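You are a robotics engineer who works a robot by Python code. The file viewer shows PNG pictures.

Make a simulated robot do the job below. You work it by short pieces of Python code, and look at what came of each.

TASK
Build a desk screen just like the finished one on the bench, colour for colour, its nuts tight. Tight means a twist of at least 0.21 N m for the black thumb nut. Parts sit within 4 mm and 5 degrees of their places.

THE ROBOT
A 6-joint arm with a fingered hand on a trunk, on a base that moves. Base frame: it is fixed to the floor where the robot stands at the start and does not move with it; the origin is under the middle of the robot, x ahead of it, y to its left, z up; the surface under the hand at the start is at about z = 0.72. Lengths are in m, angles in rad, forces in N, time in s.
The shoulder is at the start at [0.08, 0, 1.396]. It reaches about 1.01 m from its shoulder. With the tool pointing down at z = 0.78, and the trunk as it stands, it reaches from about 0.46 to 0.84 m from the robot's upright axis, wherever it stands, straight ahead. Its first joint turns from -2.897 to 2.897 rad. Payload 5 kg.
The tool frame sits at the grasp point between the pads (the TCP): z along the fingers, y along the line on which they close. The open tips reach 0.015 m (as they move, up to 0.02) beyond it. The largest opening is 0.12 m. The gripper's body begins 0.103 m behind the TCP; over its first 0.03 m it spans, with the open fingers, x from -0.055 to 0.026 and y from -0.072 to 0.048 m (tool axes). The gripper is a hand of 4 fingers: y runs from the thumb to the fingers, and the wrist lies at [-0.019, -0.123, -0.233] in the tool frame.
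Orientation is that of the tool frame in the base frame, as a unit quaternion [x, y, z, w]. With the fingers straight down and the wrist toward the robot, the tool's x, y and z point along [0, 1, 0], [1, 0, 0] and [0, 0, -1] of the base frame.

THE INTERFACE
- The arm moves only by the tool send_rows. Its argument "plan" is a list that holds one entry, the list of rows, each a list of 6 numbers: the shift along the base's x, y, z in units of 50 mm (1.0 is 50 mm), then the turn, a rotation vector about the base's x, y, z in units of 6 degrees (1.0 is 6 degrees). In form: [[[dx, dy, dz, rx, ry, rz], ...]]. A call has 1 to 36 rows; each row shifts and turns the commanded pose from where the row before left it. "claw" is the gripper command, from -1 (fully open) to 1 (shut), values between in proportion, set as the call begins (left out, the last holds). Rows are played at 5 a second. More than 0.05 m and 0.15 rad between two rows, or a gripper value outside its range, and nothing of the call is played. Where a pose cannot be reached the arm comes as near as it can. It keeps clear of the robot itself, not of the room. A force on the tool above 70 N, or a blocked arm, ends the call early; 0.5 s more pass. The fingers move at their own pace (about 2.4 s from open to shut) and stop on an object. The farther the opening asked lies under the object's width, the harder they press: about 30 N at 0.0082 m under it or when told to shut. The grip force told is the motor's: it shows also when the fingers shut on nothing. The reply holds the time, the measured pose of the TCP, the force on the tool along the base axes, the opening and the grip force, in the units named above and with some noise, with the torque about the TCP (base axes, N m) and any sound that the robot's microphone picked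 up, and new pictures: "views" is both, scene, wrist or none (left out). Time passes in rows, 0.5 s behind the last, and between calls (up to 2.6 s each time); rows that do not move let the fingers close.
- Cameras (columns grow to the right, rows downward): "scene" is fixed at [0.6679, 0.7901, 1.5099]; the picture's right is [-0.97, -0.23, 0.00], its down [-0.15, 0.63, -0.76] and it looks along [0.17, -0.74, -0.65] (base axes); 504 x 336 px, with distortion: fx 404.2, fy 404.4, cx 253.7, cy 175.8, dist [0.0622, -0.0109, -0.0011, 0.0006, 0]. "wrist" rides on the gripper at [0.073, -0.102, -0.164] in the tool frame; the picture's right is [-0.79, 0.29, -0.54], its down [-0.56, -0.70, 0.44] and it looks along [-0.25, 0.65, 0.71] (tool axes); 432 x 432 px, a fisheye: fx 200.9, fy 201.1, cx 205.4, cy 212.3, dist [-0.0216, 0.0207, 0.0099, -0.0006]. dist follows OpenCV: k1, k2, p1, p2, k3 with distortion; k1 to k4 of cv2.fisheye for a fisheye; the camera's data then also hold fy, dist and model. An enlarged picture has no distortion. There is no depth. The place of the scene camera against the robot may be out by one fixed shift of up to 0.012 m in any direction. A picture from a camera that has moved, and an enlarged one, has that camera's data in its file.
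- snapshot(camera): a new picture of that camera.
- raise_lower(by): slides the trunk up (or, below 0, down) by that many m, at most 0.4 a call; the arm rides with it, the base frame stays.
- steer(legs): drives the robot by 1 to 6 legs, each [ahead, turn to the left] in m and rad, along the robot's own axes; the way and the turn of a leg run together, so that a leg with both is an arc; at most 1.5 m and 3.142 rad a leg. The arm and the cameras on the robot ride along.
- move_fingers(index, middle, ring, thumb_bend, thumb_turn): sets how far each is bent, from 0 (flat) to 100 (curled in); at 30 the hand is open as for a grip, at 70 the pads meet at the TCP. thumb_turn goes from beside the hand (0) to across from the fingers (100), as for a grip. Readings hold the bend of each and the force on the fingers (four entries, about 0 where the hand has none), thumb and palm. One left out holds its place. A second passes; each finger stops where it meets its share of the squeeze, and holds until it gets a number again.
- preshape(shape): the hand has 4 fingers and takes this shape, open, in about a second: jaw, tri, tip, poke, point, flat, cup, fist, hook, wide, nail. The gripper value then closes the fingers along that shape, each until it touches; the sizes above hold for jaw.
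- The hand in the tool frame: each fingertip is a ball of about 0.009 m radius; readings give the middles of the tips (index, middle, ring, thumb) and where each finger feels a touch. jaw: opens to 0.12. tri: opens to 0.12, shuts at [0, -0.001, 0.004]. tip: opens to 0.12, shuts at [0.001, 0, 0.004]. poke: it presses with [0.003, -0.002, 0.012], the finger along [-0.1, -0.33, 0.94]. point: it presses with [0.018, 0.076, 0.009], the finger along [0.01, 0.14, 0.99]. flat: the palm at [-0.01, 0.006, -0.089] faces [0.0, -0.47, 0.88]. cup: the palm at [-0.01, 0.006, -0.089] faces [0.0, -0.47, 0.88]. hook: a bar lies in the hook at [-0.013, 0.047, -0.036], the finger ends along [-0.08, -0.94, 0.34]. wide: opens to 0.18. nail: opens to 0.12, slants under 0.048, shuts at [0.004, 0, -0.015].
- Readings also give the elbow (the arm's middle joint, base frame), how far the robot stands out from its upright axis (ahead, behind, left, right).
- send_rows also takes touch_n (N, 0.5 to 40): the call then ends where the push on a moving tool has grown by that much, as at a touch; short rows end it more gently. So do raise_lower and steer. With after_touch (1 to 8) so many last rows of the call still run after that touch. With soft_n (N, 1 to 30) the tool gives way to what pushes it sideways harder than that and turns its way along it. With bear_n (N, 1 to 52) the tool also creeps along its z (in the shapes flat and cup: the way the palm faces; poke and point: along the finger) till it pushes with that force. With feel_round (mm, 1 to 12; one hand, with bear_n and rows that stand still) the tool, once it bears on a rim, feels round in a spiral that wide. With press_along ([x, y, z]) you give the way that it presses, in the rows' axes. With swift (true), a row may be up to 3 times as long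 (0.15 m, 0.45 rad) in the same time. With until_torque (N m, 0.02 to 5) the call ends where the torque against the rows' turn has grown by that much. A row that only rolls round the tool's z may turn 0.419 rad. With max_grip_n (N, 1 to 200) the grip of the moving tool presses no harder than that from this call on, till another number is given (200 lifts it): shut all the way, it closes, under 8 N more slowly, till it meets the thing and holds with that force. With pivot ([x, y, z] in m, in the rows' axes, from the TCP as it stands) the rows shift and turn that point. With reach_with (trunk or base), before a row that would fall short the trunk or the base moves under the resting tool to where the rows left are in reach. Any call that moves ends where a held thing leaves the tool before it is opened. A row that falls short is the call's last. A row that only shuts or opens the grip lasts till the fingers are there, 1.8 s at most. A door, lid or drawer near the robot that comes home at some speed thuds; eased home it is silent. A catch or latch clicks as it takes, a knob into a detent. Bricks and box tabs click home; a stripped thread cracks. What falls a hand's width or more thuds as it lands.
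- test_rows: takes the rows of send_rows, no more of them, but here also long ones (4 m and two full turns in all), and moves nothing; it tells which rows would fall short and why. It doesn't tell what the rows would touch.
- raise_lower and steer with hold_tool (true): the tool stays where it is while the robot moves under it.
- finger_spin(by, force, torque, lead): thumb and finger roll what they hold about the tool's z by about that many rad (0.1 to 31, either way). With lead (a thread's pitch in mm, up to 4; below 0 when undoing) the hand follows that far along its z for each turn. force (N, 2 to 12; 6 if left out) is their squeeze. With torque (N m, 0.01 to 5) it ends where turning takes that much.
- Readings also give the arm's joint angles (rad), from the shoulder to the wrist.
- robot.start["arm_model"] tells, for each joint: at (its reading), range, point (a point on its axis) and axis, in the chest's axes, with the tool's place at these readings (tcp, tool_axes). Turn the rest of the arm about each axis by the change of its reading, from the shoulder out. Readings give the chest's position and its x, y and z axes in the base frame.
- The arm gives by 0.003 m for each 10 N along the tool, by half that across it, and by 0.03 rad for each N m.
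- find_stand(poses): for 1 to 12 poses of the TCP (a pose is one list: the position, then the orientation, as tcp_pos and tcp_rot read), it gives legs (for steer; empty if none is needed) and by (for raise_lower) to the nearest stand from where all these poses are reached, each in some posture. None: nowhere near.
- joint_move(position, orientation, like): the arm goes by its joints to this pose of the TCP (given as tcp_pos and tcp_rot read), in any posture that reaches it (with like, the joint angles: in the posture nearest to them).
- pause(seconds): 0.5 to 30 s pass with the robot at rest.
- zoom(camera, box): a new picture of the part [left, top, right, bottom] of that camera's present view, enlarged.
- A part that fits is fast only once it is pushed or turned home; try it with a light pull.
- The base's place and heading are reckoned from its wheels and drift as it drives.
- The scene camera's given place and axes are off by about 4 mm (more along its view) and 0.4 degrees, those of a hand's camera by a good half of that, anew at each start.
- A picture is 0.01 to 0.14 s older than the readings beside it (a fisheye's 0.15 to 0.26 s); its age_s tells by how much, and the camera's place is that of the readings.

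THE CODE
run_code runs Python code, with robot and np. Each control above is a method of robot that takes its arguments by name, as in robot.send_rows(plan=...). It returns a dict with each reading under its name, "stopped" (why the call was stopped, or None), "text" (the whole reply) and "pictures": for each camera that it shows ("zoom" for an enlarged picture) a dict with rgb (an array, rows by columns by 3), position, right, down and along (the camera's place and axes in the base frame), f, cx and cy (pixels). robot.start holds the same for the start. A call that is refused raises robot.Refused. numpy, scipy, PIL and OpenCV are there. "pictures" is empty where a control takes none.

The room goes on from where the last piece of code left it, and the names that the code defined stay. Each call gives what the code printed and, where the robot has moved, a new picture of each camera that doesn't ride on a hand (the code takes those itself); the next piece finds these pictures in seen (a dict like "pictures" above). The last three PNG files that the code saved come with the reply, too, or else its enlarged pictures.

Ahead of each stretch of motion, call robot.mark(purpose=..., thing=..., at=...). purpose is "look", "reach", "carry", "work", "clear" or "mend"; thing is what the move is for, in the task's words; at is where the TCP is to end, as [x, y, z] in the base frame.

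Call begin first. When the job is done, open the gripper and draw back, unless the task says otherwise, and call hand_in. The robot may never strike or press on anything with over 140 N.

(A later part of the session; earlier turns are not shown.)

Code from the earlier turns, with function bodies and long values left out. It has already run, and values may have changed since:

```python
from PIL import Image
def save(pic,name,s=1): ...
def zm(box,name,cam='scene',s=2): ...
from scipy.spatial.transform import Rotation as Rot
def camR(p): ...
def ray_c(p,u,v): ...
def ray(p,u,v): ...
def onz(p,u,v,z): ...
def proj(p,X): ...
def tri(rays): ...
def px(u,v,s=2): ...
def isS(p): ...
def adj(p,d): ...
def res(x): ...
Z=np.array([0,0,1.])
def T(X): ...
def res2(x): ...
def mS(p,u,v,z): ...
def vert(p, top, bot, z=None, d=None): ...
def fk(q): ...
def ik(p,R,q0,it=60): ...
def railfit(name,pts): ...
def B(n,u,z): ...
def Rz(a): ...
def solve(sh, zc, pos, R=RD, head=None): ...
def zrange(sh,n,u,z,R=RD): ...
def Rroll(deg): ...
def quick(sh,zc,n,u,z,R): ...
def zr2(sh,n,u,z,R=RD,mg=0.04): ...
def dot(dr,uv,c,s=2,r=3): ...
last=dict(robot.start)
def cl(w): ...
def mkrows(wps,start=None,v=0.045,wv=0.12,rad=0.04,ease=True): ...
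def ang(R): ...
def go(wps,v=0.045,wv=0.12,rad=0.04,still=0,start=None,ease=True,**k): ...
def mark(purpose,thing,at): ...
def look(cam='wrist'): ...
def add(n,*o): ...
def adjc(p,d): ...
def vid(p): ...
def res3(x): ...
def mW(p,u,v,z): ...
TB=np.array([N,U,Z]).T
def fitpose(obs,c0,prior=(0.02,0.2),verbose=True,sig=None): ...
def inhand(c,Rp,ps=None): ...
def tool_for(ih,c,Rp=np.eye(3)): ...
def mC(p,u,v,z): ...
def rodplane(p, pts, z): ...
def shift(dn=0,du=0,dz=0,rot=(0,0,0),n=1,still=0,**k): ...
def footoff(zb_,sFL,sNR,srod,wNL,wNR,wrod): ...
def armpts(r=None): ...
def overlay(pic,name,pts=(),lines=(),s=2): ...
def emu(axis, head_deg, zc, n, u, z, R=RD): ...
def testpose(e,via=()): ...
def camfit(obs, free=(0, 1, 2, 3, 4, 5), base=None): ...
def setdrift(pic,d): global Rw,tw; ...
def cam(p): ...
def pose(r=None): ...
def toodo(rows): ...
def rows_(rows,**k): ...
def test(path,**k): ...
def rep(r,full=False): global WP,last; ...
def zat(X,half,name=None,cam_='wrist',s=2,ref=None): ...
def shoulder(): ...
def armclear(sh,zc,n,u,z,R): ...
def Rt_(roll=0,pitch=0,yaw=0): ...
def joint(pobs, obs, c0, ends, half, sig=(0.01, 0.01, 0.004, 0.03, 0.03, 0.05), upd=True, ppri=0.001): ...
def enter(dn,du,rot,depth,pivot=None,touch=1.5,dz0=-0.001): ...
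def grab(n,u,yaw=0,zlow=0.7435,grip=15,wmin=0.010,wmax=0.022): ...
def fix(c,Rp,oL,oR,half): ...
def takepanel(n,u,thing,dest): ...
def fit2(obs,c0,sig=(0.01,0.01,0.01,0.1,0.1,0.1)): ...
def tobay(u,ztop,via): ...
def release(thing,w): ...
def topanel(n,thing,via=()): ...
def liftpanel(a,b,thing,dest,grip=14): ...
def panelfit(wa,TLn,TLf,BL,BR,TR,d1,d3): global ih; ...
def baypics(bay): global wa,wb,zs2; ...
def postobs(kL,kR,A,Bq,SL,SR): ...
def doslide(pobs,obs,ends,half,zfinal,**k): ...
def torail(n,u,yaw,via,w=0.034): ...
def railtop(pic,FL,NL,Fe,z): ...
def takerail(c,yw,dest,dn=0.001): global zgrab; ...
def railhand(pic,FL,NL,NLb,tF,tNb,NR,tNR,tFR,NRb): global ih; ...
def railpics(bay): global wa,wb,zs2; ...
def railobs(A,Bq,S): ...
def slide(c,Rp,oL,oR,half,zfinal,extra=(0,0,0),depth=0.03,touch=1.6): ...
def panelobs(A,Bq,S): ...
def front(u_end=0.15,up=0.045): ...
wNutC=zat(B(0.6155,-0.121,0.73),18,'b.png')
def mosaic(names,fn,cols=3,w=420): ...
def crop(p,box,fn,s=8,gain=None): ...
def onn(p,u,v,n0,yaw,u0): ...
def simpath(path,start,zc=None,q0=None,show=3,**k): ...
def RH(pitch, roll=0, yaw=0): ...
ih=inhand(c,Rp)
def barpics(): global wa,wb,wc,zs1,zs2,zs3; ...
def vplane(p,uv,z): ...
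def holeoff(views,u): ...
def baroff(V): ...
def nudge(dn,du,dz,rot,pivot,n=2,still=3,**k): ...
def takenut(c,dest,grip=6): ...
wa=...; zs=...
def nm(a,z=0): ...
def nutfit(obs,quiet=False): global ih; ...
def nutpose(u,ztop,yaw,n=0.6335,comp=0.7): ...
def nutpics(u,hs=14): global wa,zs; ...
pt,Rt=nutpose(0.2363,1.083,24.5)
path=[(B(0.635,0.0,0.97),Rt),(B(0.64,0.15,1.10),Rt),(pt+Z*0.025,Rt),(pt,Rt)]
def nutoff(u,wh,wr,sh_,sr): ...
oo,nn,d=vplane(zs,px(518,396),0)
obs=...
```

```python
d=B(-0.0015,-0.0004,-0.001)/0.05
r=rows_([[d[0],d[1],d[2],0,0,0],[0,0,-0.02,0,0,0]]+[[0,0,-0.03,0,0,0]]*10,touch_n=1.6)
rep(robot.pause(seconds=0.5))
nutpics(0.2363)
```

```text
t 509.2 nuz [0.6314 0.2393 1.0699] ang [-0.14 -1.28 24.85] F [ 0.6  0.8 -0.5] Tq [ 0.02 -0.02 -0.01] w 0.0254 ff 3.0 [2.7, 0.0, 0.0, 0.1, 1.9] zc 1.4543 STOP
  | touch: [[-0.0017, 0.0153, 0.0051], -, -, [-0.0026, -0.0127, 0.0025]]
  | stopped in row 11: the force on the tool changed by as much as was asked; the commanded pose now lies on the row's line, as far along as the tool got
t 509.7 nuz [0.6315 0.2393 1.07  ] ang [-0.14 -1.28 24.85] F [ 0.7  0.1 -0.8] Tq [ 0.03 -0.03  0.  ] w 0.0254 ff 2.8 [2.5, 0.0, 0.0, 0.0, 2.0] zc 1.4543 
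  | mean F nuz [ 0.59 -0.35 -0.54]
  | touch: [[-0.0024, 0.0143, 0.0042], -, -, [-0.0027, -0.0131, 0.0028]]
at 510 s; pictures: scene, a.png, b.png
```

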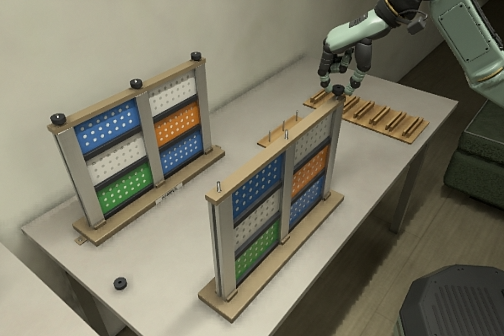

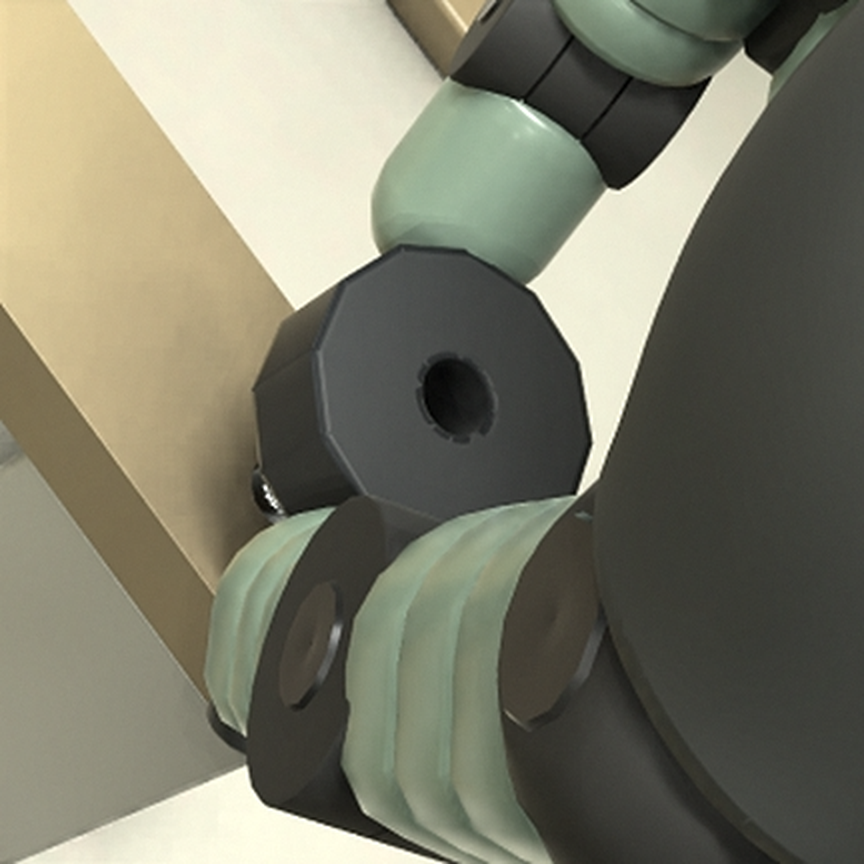

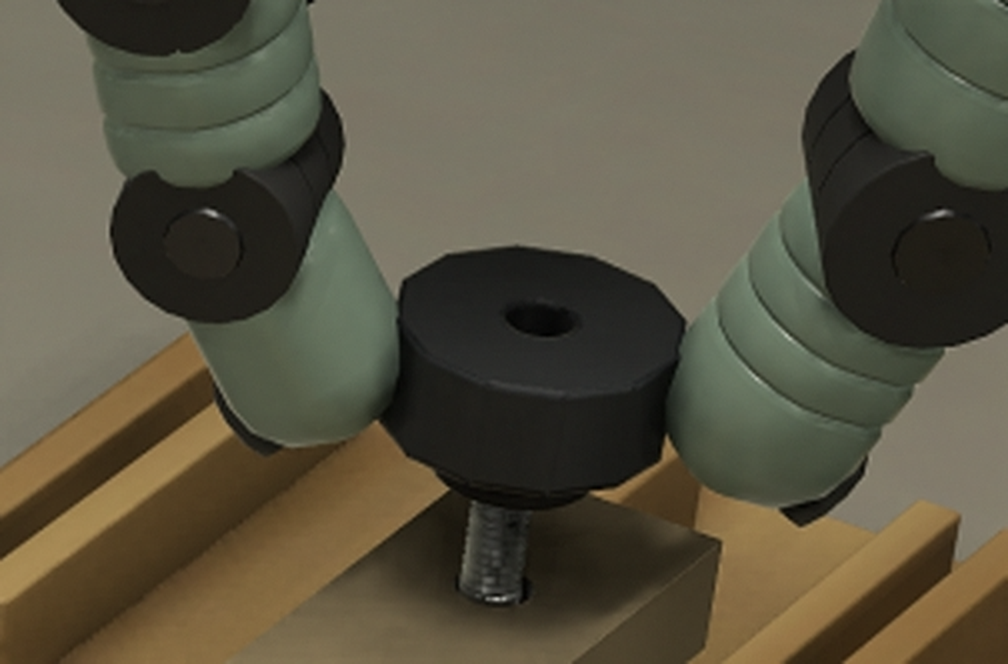

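```python
obs=[(nm(69.5),wa,400,244),(nm(39.5),wa,466,250),(nm(9.5),wa,528,290),(nm(-20.5),wa,576,364),(nm(-50.5),wa,593,443),(nm(99.5),wa,340,281),(nm(129.5),wa,317,349),(nm(159.5),wa,327,433),((0,0,0),wa,457,396),
     (nm(99.5,-0.011),wa,281,321),(nm(129.5,-0.011),wa,252,388),(nm(159.5,-0.011),wa,260,471),((0,0,0),zs,541,318)]
c,ax=nutfit(obs)
o=nutoff(0.2363,(457,396),(274,495),(541,318),(499,525))
p,R=pose();print('TCP - rod mm',((T(p)[:2]-c[:2]+o)*1000).round(2));print(last['fingertips'])
```

```text
centre [0.6339 0.2369 1.0707] lean [-0.08 -0.82 -0.13] scene shift [-0.0012 -0.0007  0.0001] res [0.1 0.6 1.1 0.7 1.  1.  0.3 0.2 0.1 0.6 0.5 0.4 0. ]
axis lean about N,U deg [-0.08 -0.82]
in hand: top centre [-0.0032  0.0012 -0.0007] axis [ 0.     0.009 -1.   ]
   normal [0.17 0.98] off mm -0.4 hole z 1.0711 rod off abs mm 1.05
   normal [0.9  0.43] off mm -1.0 hole z 1.0707 rod off abs mm 0.21
nut - rod mm [-1.   -0.23]
TCP - rod mm [-3.38  2.17]
[[0.0006, 0.0218, 0.0044], [-0.0108, -0.0037, -0.0637], [-0.0329, -0.0076, -0.0736], [-0.0002, -0.0209, 0.0037]]
at 510 s; pictures: none, as the robot has not moved
```

```python
p,R=pose();mark('work','black thumb nut',B(0.6335,0.2363,1.058))
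a=ang(R);d=B(0.0031,-0.0022,0)/0.05;rv=B(0.1,1.1,0)/6
rows_([[0]*6,[d[0],d[1],0,*rv],[0]*6,[0]*6,[0]*6],claw=cl(0.034))
nutpics(0.2363)
```

```text
t 511.7 nuz [0.635  0.237  1.0696] ang [-0.12 -0.19 24.85] F [0.6 0.9 0.2] Tq [ 0.   -0.01  0.06] w 0.033 ff 0.1 [0.1, 0.1, 0.0, 0.1, 0.0] zc 1.4543 
  | mean F nuz [ 0.07  0.11 -0.12]
at 512 s; pictures: scene, a.png, b.png
```

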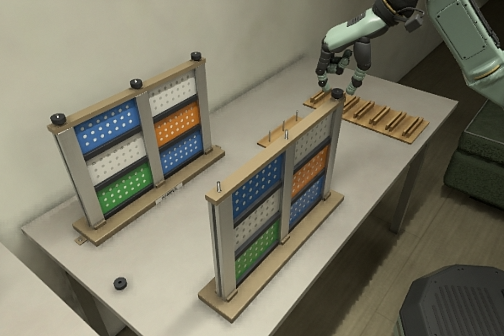

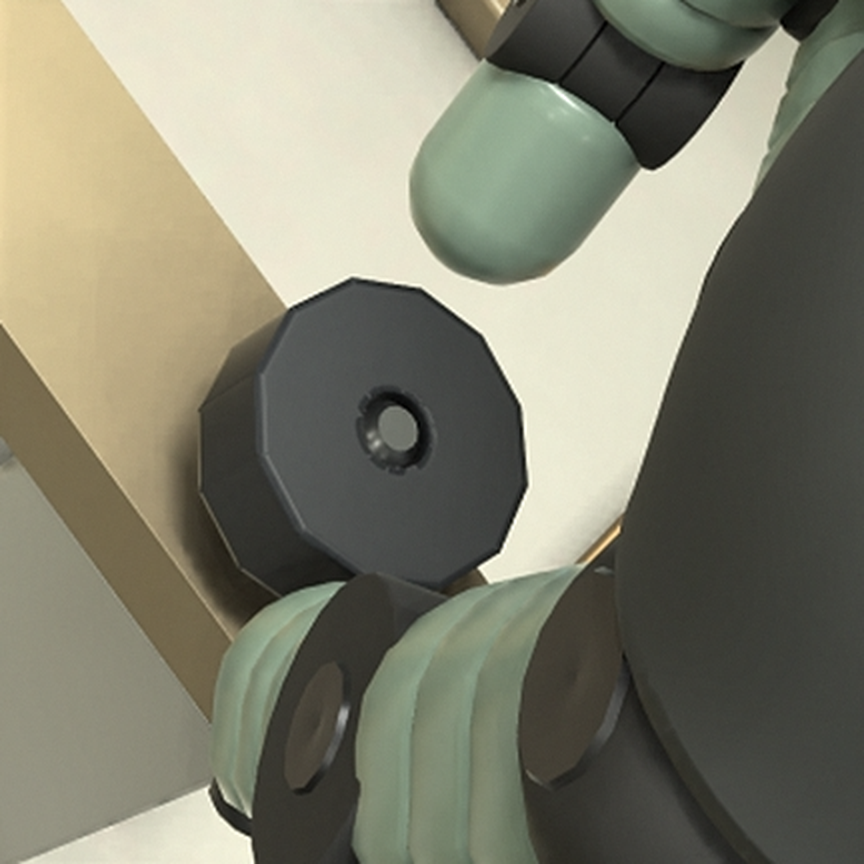

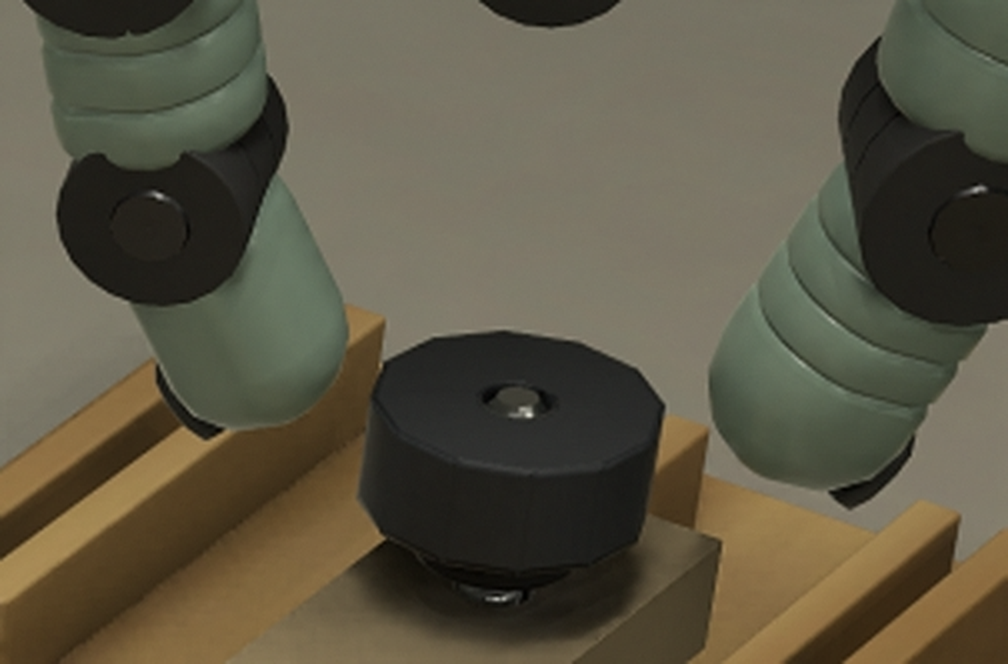

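```python
obs=[(nm(69.5),wa,354,277),(nm(39.5),wa,420,287),(nm(9.5),wa,483,336),(nm(-20.5),wa,521,405),(nm(-50.5),wa,528,485),(nm(-80.5),wa,500,553),(nm(99.5),wa,289,308),(nm(129.5),wa,258,373),(nm(159.5),wa,261,453),(nm(189.5),wa,302,532),((0,0,0),wa,397,429),
     (nm(99.5,-0.011),wa,228,349),(nm(129.5,-0.011),wa,199,412),(nm(159.5,-0.011),wa,199,487),(nm(189.5,-0.011),wa,240,567),((0,0,0),zs,518,400)]
c,ax=nutfit(obs)
t=T(pose()[0]);print((c-t)*1000)
if np.abs(c-t)[:2].max()<0.003:
    shift(c[0]-t[0],c[1]-t[1],c[2]+0.0005-t[2],n=2)
    r=rep(robot.finger_spin(by=12.6,force=6,torque=0.28,lead=1.0),full=True)
    nutpics(0.2363)
```

```text
centre [0.6333 0.2373 1.0623] lean [-0.1   0.33 -4.67] scene shift [-0.     -0.0001  0.0001] res [0.6 0.3 0.3 0.3 0.1 0.4 0.9 0.7 0.3 0.2 0.2 1.  0.6 1.4 0.5 0. ]
axis lean about N,U deg [-0.09  0.33]
in hand: top centre [ 0.0011 -0.0015  0.0072] axis [-0.004  0.009 -1.   ]
[-1.7428  0.3541 -7.2553]
t 512.4 nuz [0.6338 0.2366 1.0618] ang [-0.12 -0.19 24.85] F [0.5 0.2 0.7] Tq [-0.02 -0.02 -0.02] w 0.033 ff 0.1 [0.0, 0.0, 0.0, 0.1, 0.0] zc 1.4543 
t 550.7 nuz [0.633  0.2368 1.0608] ang [-0.12 -0.19 24.69] F [0.8 0.6 0.8] Tq [-0.01  0.   -0.02] w 0.0304 ff 0.1 [0.0, 0.1, 0.0, 0.0, 0.1] zc 1.4543 
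  | t: 550.7
  | tcp_pos: [0.6733, -0.0493, 1.0605]
  | tcp_rot: [0.708, 0.706, 0.0, 0.002]
  | wrist_force: [1.0, 0.2, 0.8]
  | mean F nuz [ 0.88  0.42 -0.03]
  | ft_torque: [-0.01, 0.01, -0.02]
  | gripper_width: 0.0304
  | finger_force: 0.1
  | shape: tip
  | bend: [59.0, 92.0, 94.0, 62.0, 100.0]
  | finger forces: [0.0, 0.1, 0.0, 0.0, 0.1, 0.0]
  | fingertips: [[0.0079, 0.0251, 0.0055], [-0.0111, -0.0032, -0.054], [-0.0325, -0.0076, -0.0638], [-0.0076, -0.0243, 0.0024]]
  | joint angles: [0.143, 0.305, 0.0, 2.061, -0.016, -1.719, 0.014]
  | elbow: [0.2837, -0.0723, 1.0767]
  | trunk travel left (down, up): [-0.734, 0.106]
  | robot x, y, heading: [0.0473, -0.0864, 0.167]
  | stands out: [0.684, 0.296, 0.338, 0.338]
  | chest position: [0.047, -0.0893, 1.4543]
  | chest axes: [[0.9866, 0.1633, 0.0], [-0.1633, 0.9866, 0.0], [0.0, 0.0, 1.0]]
  | fingers rolled: 12.584
  | strokes: 18
at 551 s; pictures: scene, a.png, b.png
```

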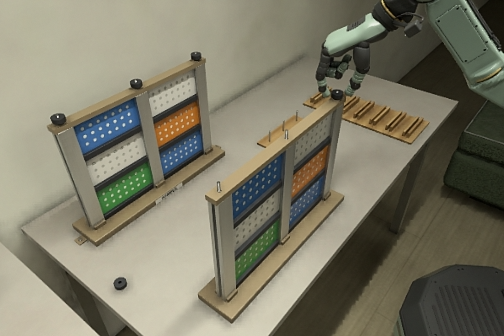

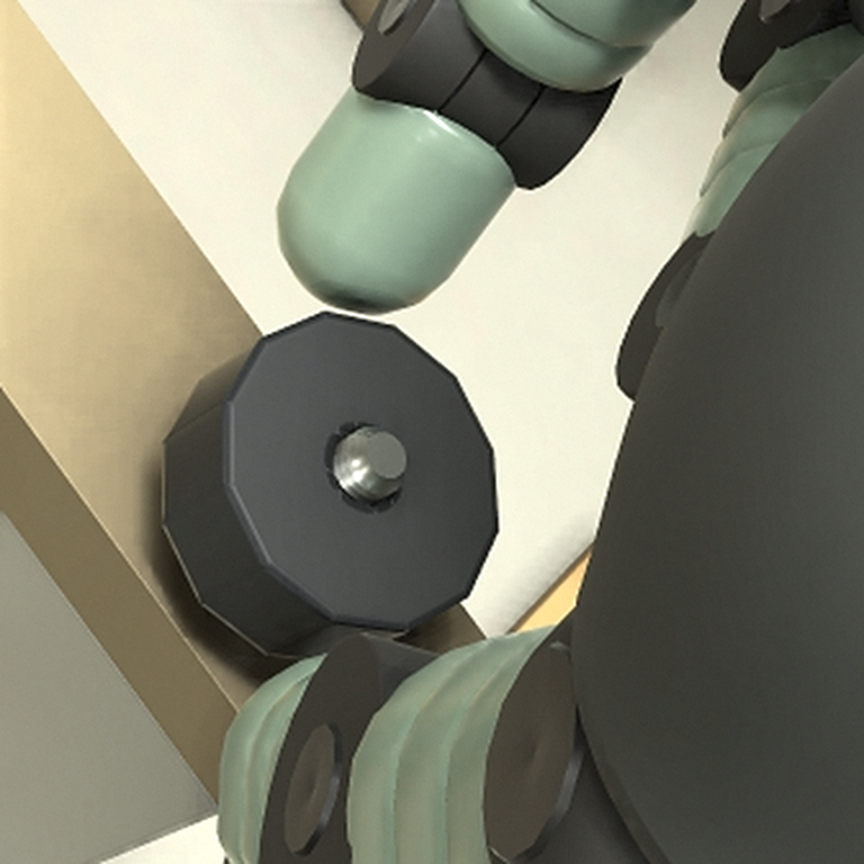

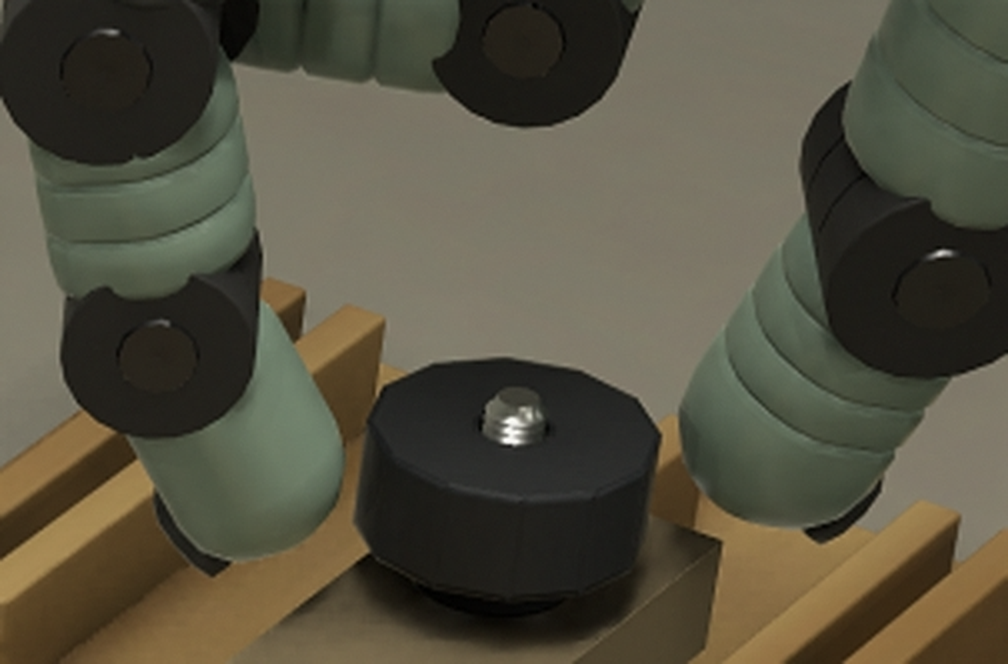

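```python
rows_([[0]*6],max_grip_n=200)
r=rep(robot.finger_spin(by=15,force=6,torque=0.28,lead=1.0))
nutpics(0.2363)
```

```text
t 551.3 nuz [0.6331 0.2368 1.0608] ang [-0.12 -0.19 24.85] F [-0.   0.1  0.3] Tq [-0.    0.01  0.01] w 0.0346 ff 0.0 [0.1, 0.0, 0.0, 0.0, 0.0] zc 1.4543 
  | mean F nuz [ 0.12 -0.05  0.14]
t 641.0 nuz [0.6244 0.2381 1.0585] ang [-0.13  0.22  1.43] F [-0.5  0.6  1.3] Tq [-0.01  0.03  0.01] w 0.0519 ff 0.1 [0.0, 0.0, 0.0, 0.0, 0.0] zc 1.4543 STOP
  | mean F nuz [ 0.35  0.61 -0.39]
  | fingers rolled: 9.896
  | strokes: 16
  | stopped: the twist at the wrist rose to the torque asked for
at 641 s; pictures: scene, a.png, b.png
```

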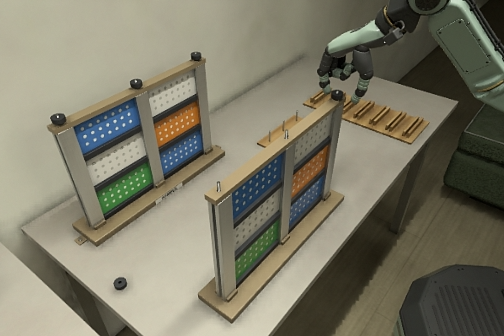

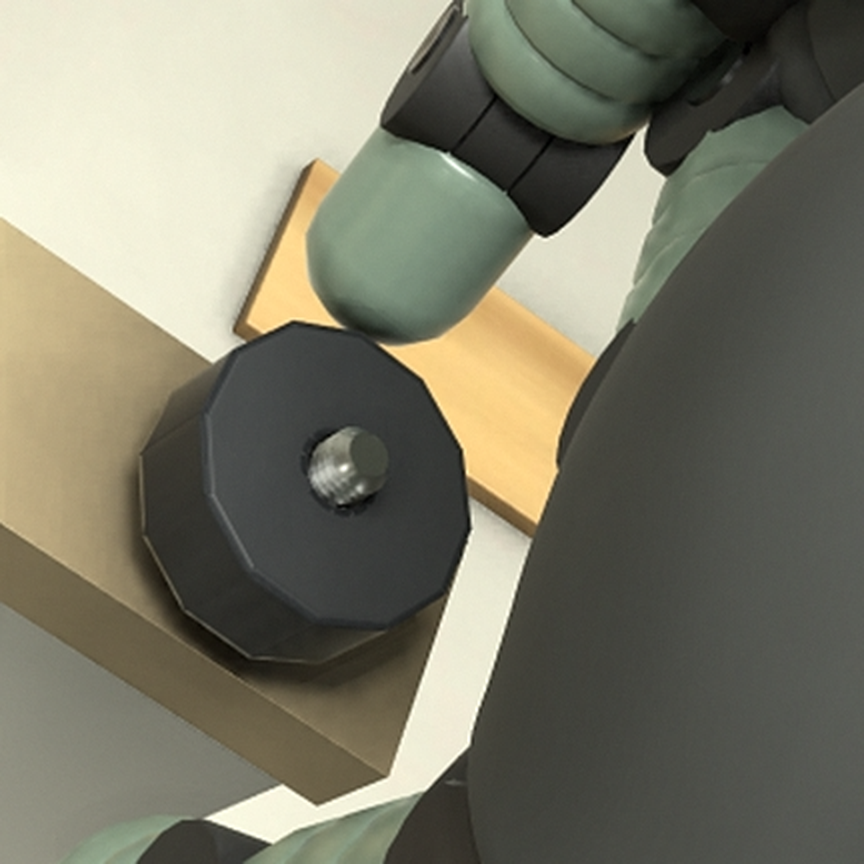

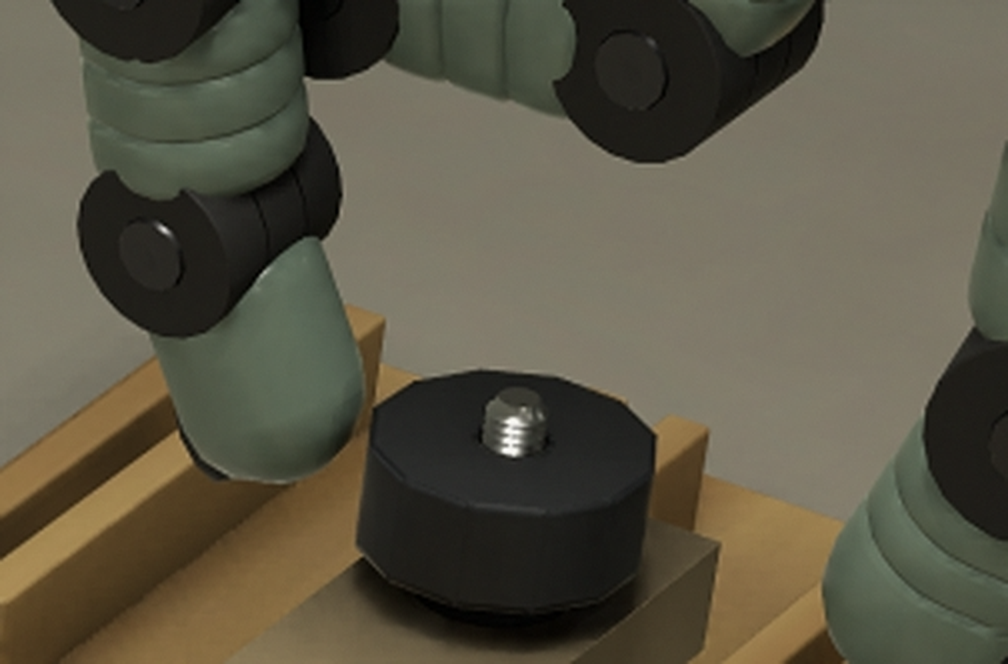

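```python
print(last['text'])
def ztop(u,uv):
    oo,nn,d=vplane(zs,px(*uv),0);return oo[2]+np.linalg.norm(np.array([0.6335,u])-oo[:2])*d[2]/np.linalg.norm(d[:2])
print('nut top',ztop(0.2363,(514,440)),'tip',ztop(0.2363,(517,397)))
# the sample's nut for comparison
sN=robot.zoom(camera='scene',box=[40,105,82,133])['pictures']['zoom'];save(sN,'c.png',2)
```

```text
t: 641.0
tcp_pos: [0.666, -0.0445, 1.0582]
tcp_rot: [0.836, 0.549, -0.002, -0.001]
wrist_force: [-0.2, 0.7, 1.3]
mean force: [0.57, 0.41, -0.39]
ft_torque: [0.0, 0.03, 0.01]
gripper_width: 0.0519
finger_force: 0.1
shape: tip
bend: [52.0, 93.0, 95.0, 52.0, 100.0]
finger forces: [0.0, 0.0, 0.0, 0.0, 0.0, 0.0]
fingertips: [[0.0, 0.0351, 0.0053], [-0.0109, -0.0037, -0.0568], [-0.0328, -0.0073, -0.0643], [-0.0001, -0.0353, 0.0035]]
joint angles: [0.014, 0.307, 0.0, 2.054, -0.333, -1.787, 0.389]
elbow: [0.2849, -0.0537, 1.0797]
trunk travel left (down, up): [-0.734, 0.106]
robot x, y, heading: [0.0473, -0.0864, 0.167]
stands out: [0.679, 0.296, 0.338, 0.338]
chest position: [0.047, -0.0893, 1.4543]
chest axes: [[0.9866, 0.1634, 0.0], [-0.1634, 0.9866, 0.0], [0.0, 0.0, 1.0]]
fingers rolled: 9.896
strokes: 16
stopped: the twist at the wrist rose to the torque asked for
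nut top 1.0577336027623367 tip 1.0622713324454605
at 641 s; pictures: c.png
```

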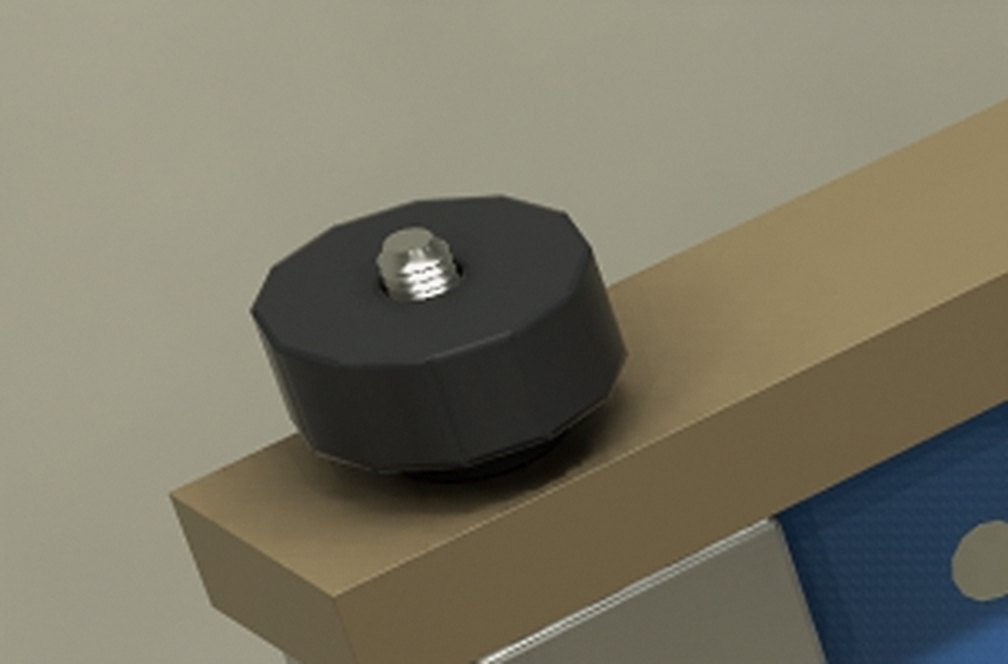

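```python
def ring(pic,pts,a0,z=0): return [(nm(a0-30*i,z),pic,*q) for i,q in enumerate(pts) if q]
def nutpose2(obs):
    p,R=pose();c,Rp=fit2(obs,np.array([0.6335,T(p)[1],1.0577]),sig=(0.02,0.02,0.0005,0.01,0.01,0.5));return c,np.degrees(Rot.from_matrix(Rp).as_rotvec())[2]
c,dy=nutpose2(ring(wa,[(296,320),(362,332),(423,378),(461,450),(471,530),(444,596),(386,630),(312,622),(247,570),(208,492),(204,414),(232,350)],45))
print(c,T(pose()[0]),'flat normals at',dy%30)
```

```text
centre [0.6318 0.2382 1.0576] lean [ 0.1  -0.1  -3.42] scene shift [0. 0. 0.] res [0.8 0.  0.6 0.5 0.1 0.2 0.4 0.8 0.5 0.7 1.  0.8]
[0.6318 0.2382 1.0576] [0.6244 0.2381 1.0585] flat normals at 26.576044286788157
at 641 s; pictures: none, as the robot has not moved
```

```python
def wrench(k=12):
    F=[];Q=[]
    for i in range(k):
        r=robot.snapshot(camera='scene');F.append(T(np.array(r['wrist_force'])));Q.append(T(np.array(r['ft_torque'])))
    print('t',r['t'],'F',np.mean(F,0).round(2),'sd',np.std(F,0).round(2),'Tq',np.mean(Q,0).round(3),'sd',np.std(Q,0).round(3));return np.mean(F,0),np.mean(Q,0)
zs0=zs
t=T(pose()[0]);mark('work','black thumb nut',B(c[0],c[1],1.057))
shift(c[0]-t[0],c[1]-t[1],1.057-t[2],n=2)
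F0,Q0_=wrench()
r=rows_([[0]*6]*2,claw=1,max_grip_n=22);print(r['fingertips'])
F1,Q1=wrench()
r=rows_([[0,0,0,0,0,-0.25]]*20,until_torque=0.26);print(r['fingertips'])
F2,Q2=wrench()
nutpics(0.2363)
```

```text
t 641.7 nuz [0.6334 0.2382 1.0571] ang [-0.13  0.22  1.43] F [-0.  -0.1 -0.5] Tq [-0.01  0.02 -0.02] w 0.0512 ff 0.0 [0.0, 0.0, 0.0, 0.1, 0.0] zc 1.4543 
Traceback (most recent call last):
  File "code174", line 9, in <module>
    F0,Q0_=wrench()
           ~~~~~~^^
  File "code174", line 4, in wrench
    r=robot.snapshot(camera='scene');F.append(T(np.array(r['wrist_force'])));Q.append(T(np.array(r['ft_torque'])))
                                                         ~^^^^^^^^^^^^^^^
KeyError: 'wrist_force'
at 642 s; pictures: scene
```

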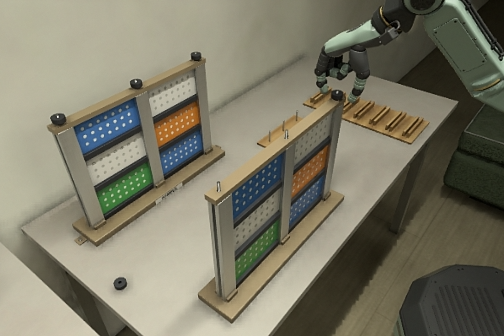

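```python
r=rows_([[0]*6]*2,claw=1,max_grip_n=22);print(r['fingertips'])
r=rows_([[0,0,0,0,0,-0.25]]*20,until_torque=0.26);print(r['fingertips'])
r=rep(robot.pause(seconds=0.5))
nutpics(0.2363)
```

```text
t 643.6 nuz [0.6324 0.2399 1.0583] ang [-0.07  0.32  1.43] F [ 0.5  0.8 -0.4] Tq [-0.03 -0.07  0.09] w 0.0227 ff 21.7 [20.9, 0.0, 0.1, 0.0, 20.1] zc 1.4543 
  | mean F nuz [ 0.1  -0.02  0.06]
  | touch: [[-0.0009, 0.0149, 0.0051], -, -, [-0.0002, -0.0121, 0.0027]]
[[0.0013, 0.0196, 0.0052], [-0.0112, -0.0042, -0.0621], [-0.0336, -0.008, -0.0708], [-0.0005, -0.0187, 0.003]]
t 649.6 nuz [0.6322 0.2404 1.0572] ang [ -0.04   0.16 -28.43] F [ 3.7  1.6 -0.8] Tq [ 0.02 -0.04  0.2 ] w 0.0207 ff 22.0 [22.8, 0.1, 0.0, 0.0, 19.9] zc 1.4537 
  | touch: [[0.0015, 0.0148, 0.0047], -, -, [0.0012, -0.0117, 0.0023]]
[[0.0013, 0.0196, 0.0052], [-0.0111, -0.0023, -0.0696], [-0.0336, -0.005, -0.0784], [0.0009, -0.0187, 0.0023]]
t 650.1 nuz [0.6321 0.2404 1.0572] ang [ -0.04   0.16 -28.43] F [ 3.8  1.2 -0.1] Tq [ 0.   -0.05  0.22] w 0.0207 ff 21.6 [23.2, 0.0, 0.0, 0.0, 19.5] zc 1.4537 
  | mean F nuz [ 4.94  0.7  -0.24]
  | touch: [[0.0009, 0.0141, 0.0046], -, -, [0.0005, -0.0126, 0.0031]]
at 650 s; pictures: scene, a.png, b.png
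```

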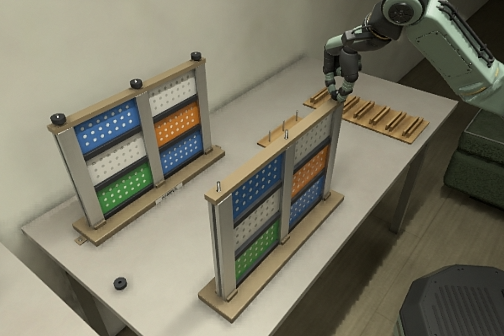

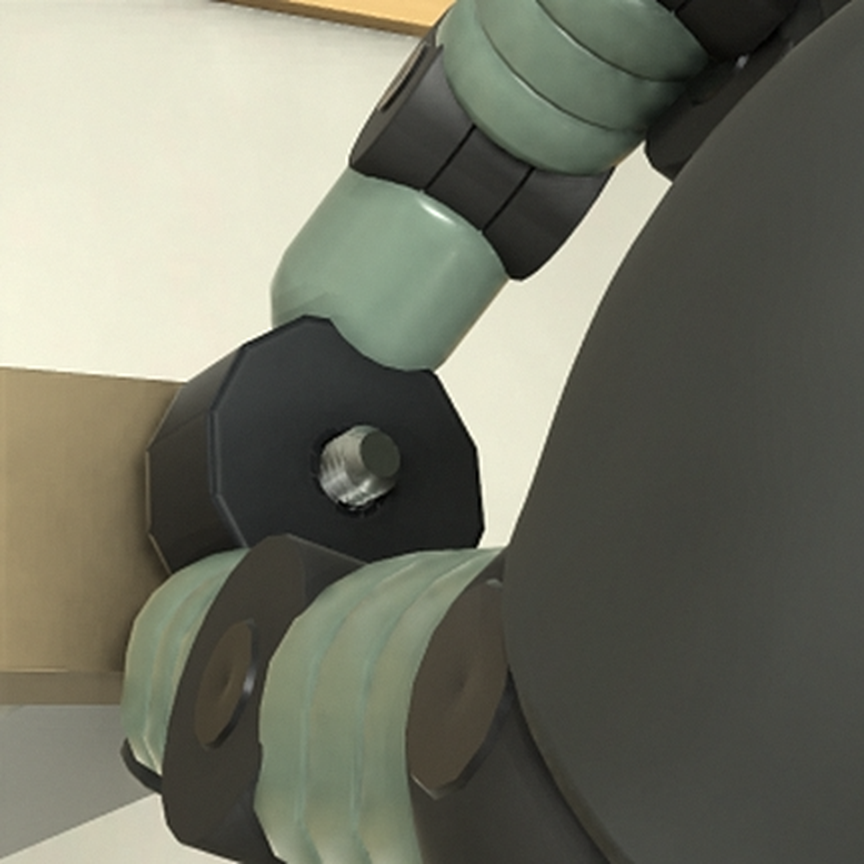

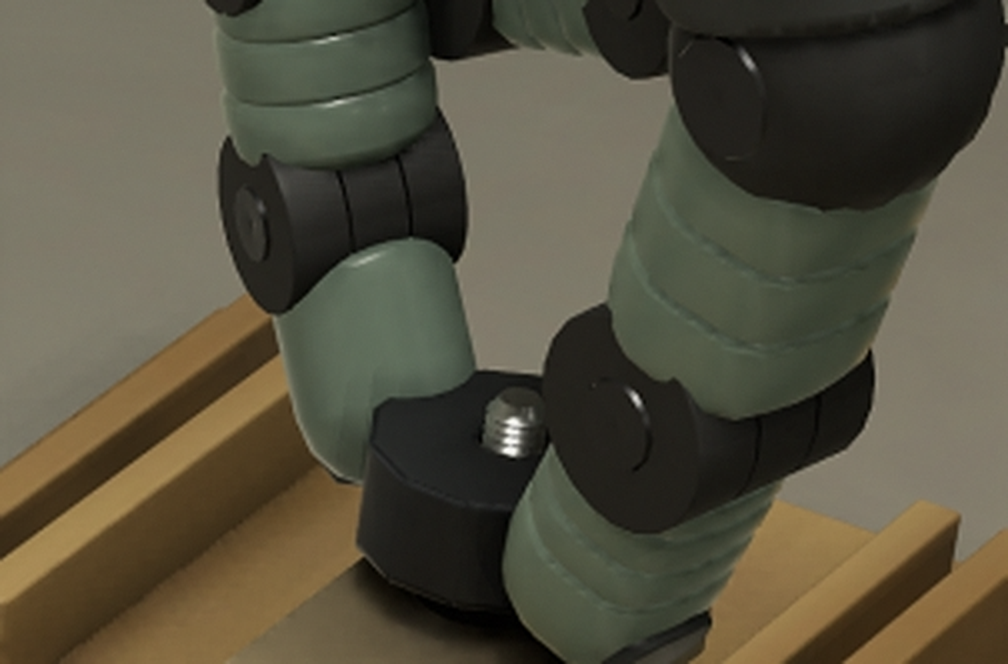

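```python
import cv2
def reg(a,b,box):
    A=cv2.cvtColor(a,cv2.COLOR_RGB2GRAY).astype(np.float32);Bm=cv2.cvtColor(b,cv2.COLOR_RGB2GRAY).astype(np.float32)
    m=np.zeros(A.shape,np.uint8);m[box[1]:box[3],box[0]:box[2]]=255
    W_=np.eye(2,3,dtype=np.float32);cc,W_=cv2.findTransformECC(A,Bm,W_,cv2.MOTION_TRANSLATION,(3,200,1e-6),m,3);return round(cc,4),W_[:,2].round(2)
print('nut lower left',reg(zs0['rgb'],zs['rgb'],(170,255,225,310)))
print('nut top edge',reg(zs0['rgb'],zs['rgb'],(180,215,235,260)))
print('rod tip',reg(zs0['rgb'],zs['rgb'],(238,190,268,222)))
print('bar edge',reg(zs0['rgb'],zs['rgb'],(125,290,170,330)), 'rack',reg(zs0['rgb'],zs['rgb'],(20,180,110,280)))
M=Image.new('RGB',(1200,600))
for i,q in enumerate((zs0,zs)):
    a=q['rgb'][175:325,165:315].astype(float);a=np.clip(a/110,0,1)**0.7*255
    M.paste(Image.fromarray(a.astype(np.uint8)).resize((600,600),Image.BICUBIC),(600*i,0))
M.save('a.png')
wr=zat(B(0.632,0.2385,1.058),9);a=np.clip(wr['rgb']/130.,0,1)**0.7*255;Image.fromarray(a.astype(np.uint8)).resize((864,864),Image.BICUBIC).save('b.png')
crop(wNutC,(205,170,280,240),'c.png',10)
```

```text
nut lower left (0.9978, array([0.53, 0.06], dtype=float32))
nut top edge (0.8307, array([1.33, 2.27], dtype=float32))
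rod tip (0.9716, array([-0.1,  0.3], dtype=float32))
bar edge (0.7995, array([1.56, 0.11], dtype=float32)) rack (0.908, array([ 0.35, -0.28], dtype=float32))
at 650 s; pictures: a.png, b.png, c.png
```

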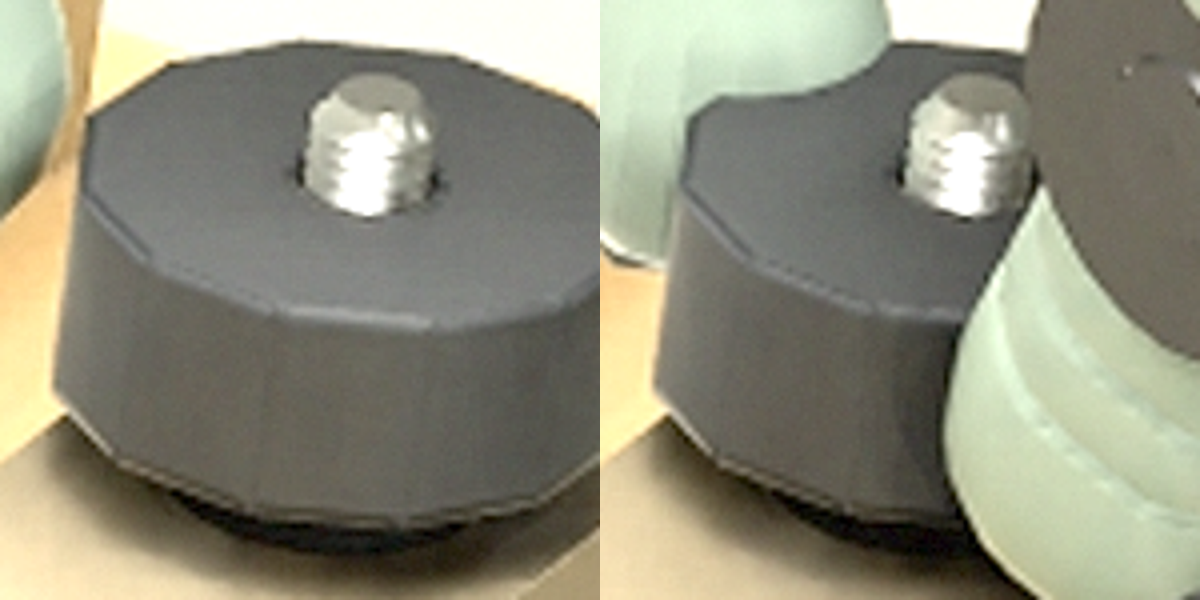

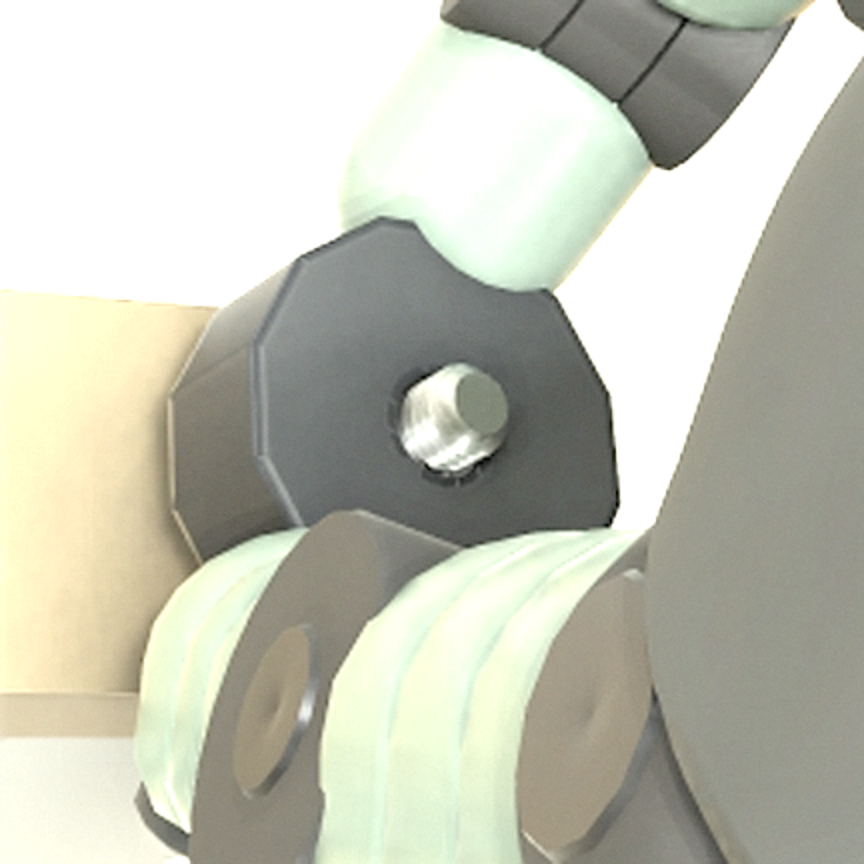

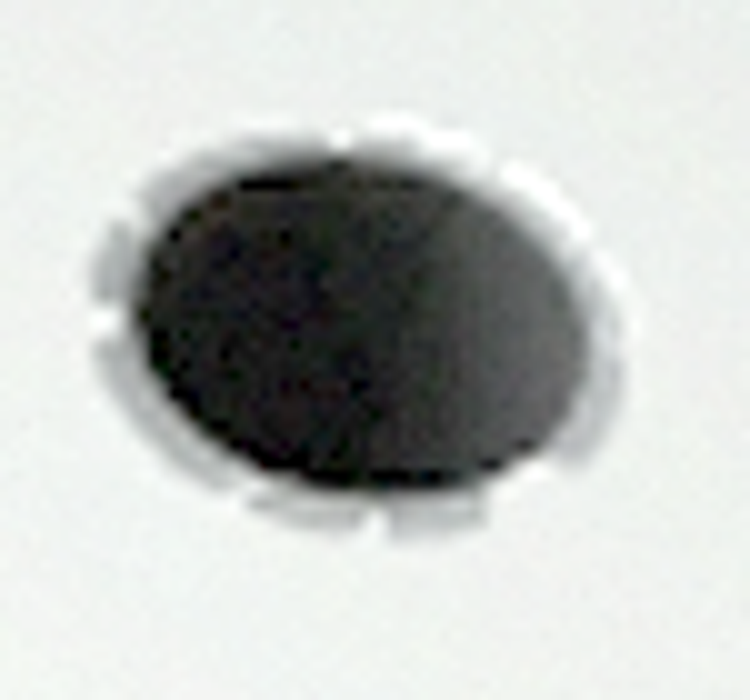

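```python
zs1_=zs
r=rows_([[0]*6]*2,claw=1,max_grip_n=200)
r=rows_([[0,0,0,0,0,-1/6]]*12,until_torque=max(0.05,0.31-T(np.array(r['ft_torque']))[2]));print(r['fingertips'])
nutpics(0.2363)
print('nut lower left',reg(zs0['rgb'],zs['rgb'],(170,255,215,305)))
```

```text
t 650.8 nuz [0.6333 0.239  1.0575] ang [ -0.04   0.16 -28.54] F [ 2.9 -0.8 -0.2] Tq [-0.04 -0.06  0.11] w 0.0199 ff 30.1 [28.0, 0.0, 0.1, 0.0, 24.8] zc 1.4541 
  | mean F nuz [4.08 0.44 0.14]
  | touch: [[0.0023, 0.0146, 0.0044], -, -, [0.0013, -0.0121, 0.0032]]
t 655.1 nuz [0.6333 0.2389 1.0572] ang [ -0.03  -0.26 -38.91] F [-2.   0.4  3.5] Tq [ 0.   -0.03  0.3 ] w 0.0188 ff 30.3 [28.7, 0.0, 0.0, 0.0, 30.1] zc 1.4557 
  | touch: [[0.003, 0.014, 0.0049], -, -, [0.0019, -0.0117, 0.003]]
[[0.0038, 0.0184, 0.0051], [-0.0111, -0.0023, -0.0696], [-0.0336, -0.005, -0.0784], [0.0019, -0.0186, 0.0024]]
nut lower left (0.9899, array([ 0.37, -0.17], dtype=float32))
at 655 s; pictures: scene, a.png, b.png
```

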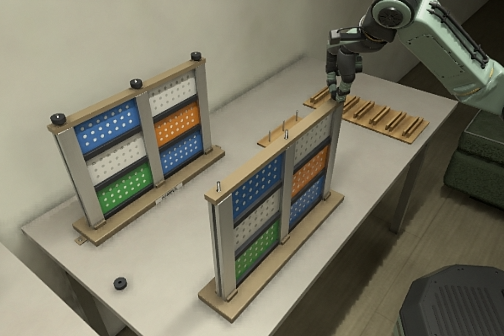

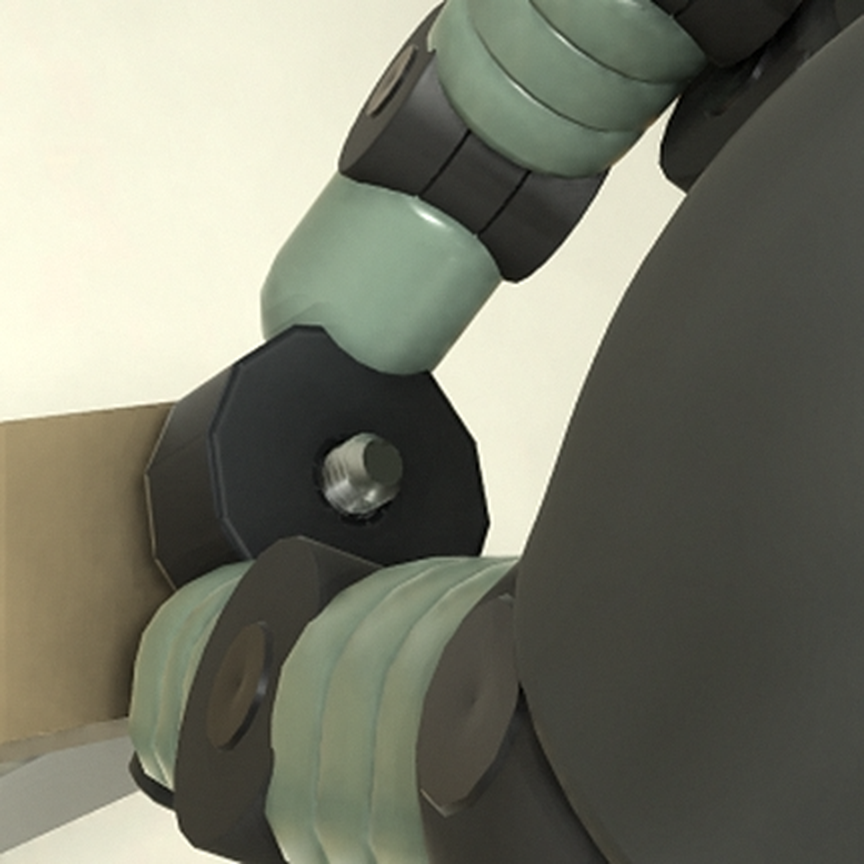

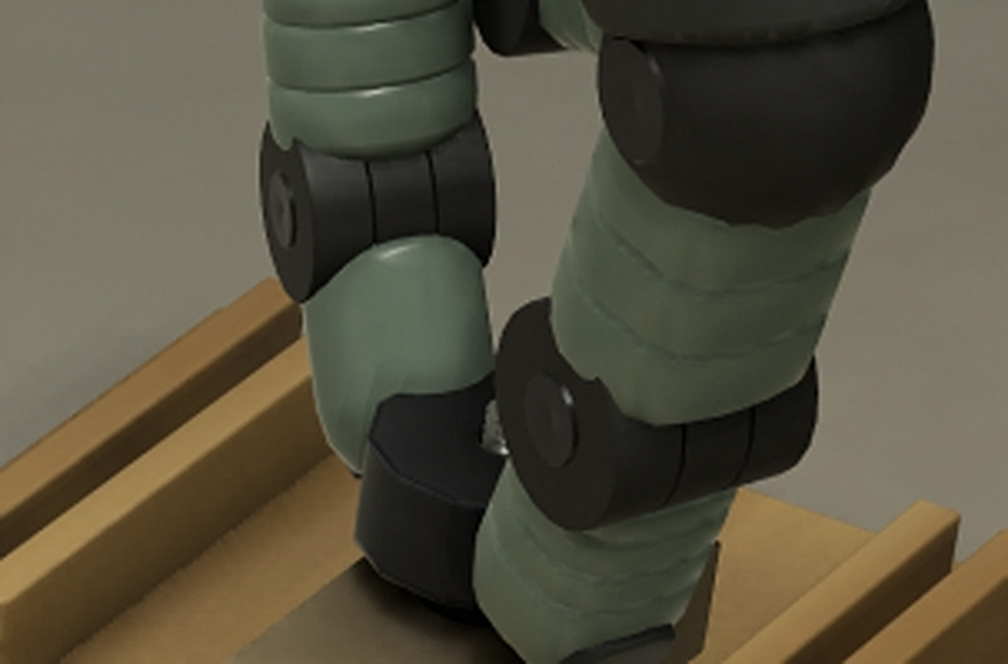

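```python
r=rep(robot.pause(seconds=0.5))
c,dy=nutpose2(ring(wa,[(296,325),None,(428,372),(475,440),(490,523),None,None,None,None,(216,513),(208,432),(233,365)],15-5));print(c,dy+10-15)
def sang(pic,pts,u=0.2363,z=1.0577):
    return [round(float(np.degrees(np.arctan2(*(mC(pic,*q,z)[:2]-mC(pic,*pts[0],z)[:2])[::-1]))%30),1) for q in pts[1:]]
print(sang(zs0,[(514,440),(373,410),(372,450),(408,482),(466,503),(546,513)]),sang(zs,[(514,440),(378,403),(369,442),(397,478),(456,502)]))
```

```text
t 655.6 nuz [0.6333 0.2388 1.0572] ang [  0.04  -0.16 -38.91] F [-0.6  1.   2.9] Tq [-0.   -0.01  0.29] w 0.0188 ff 30.0 [28.7, 0.0, 0.0, 0.0, 30.1] zc 1.4556 
  | mean F nuz [-0.69  1.37  3.08]
  | touch: [[0.0035, 0.0138, 0.0056], -, -, [0.0029, -0.0117, 0.0021]]
centre [0.6316 0.2381 1.0576] lean [-0.04  0.14 -3.87] scene shift [0. 0. 0.] res [0.8 0.4 0.6 0.2 1.5 0.4 1.4]
[0.6316 0.2381 1.0576] -8.870298609001896
[13.6, 16.6, 14.2, 10.5, 11.7] [7.2, 10.2, 9.5, 6.8]
at 656 s; pictures: scene
```

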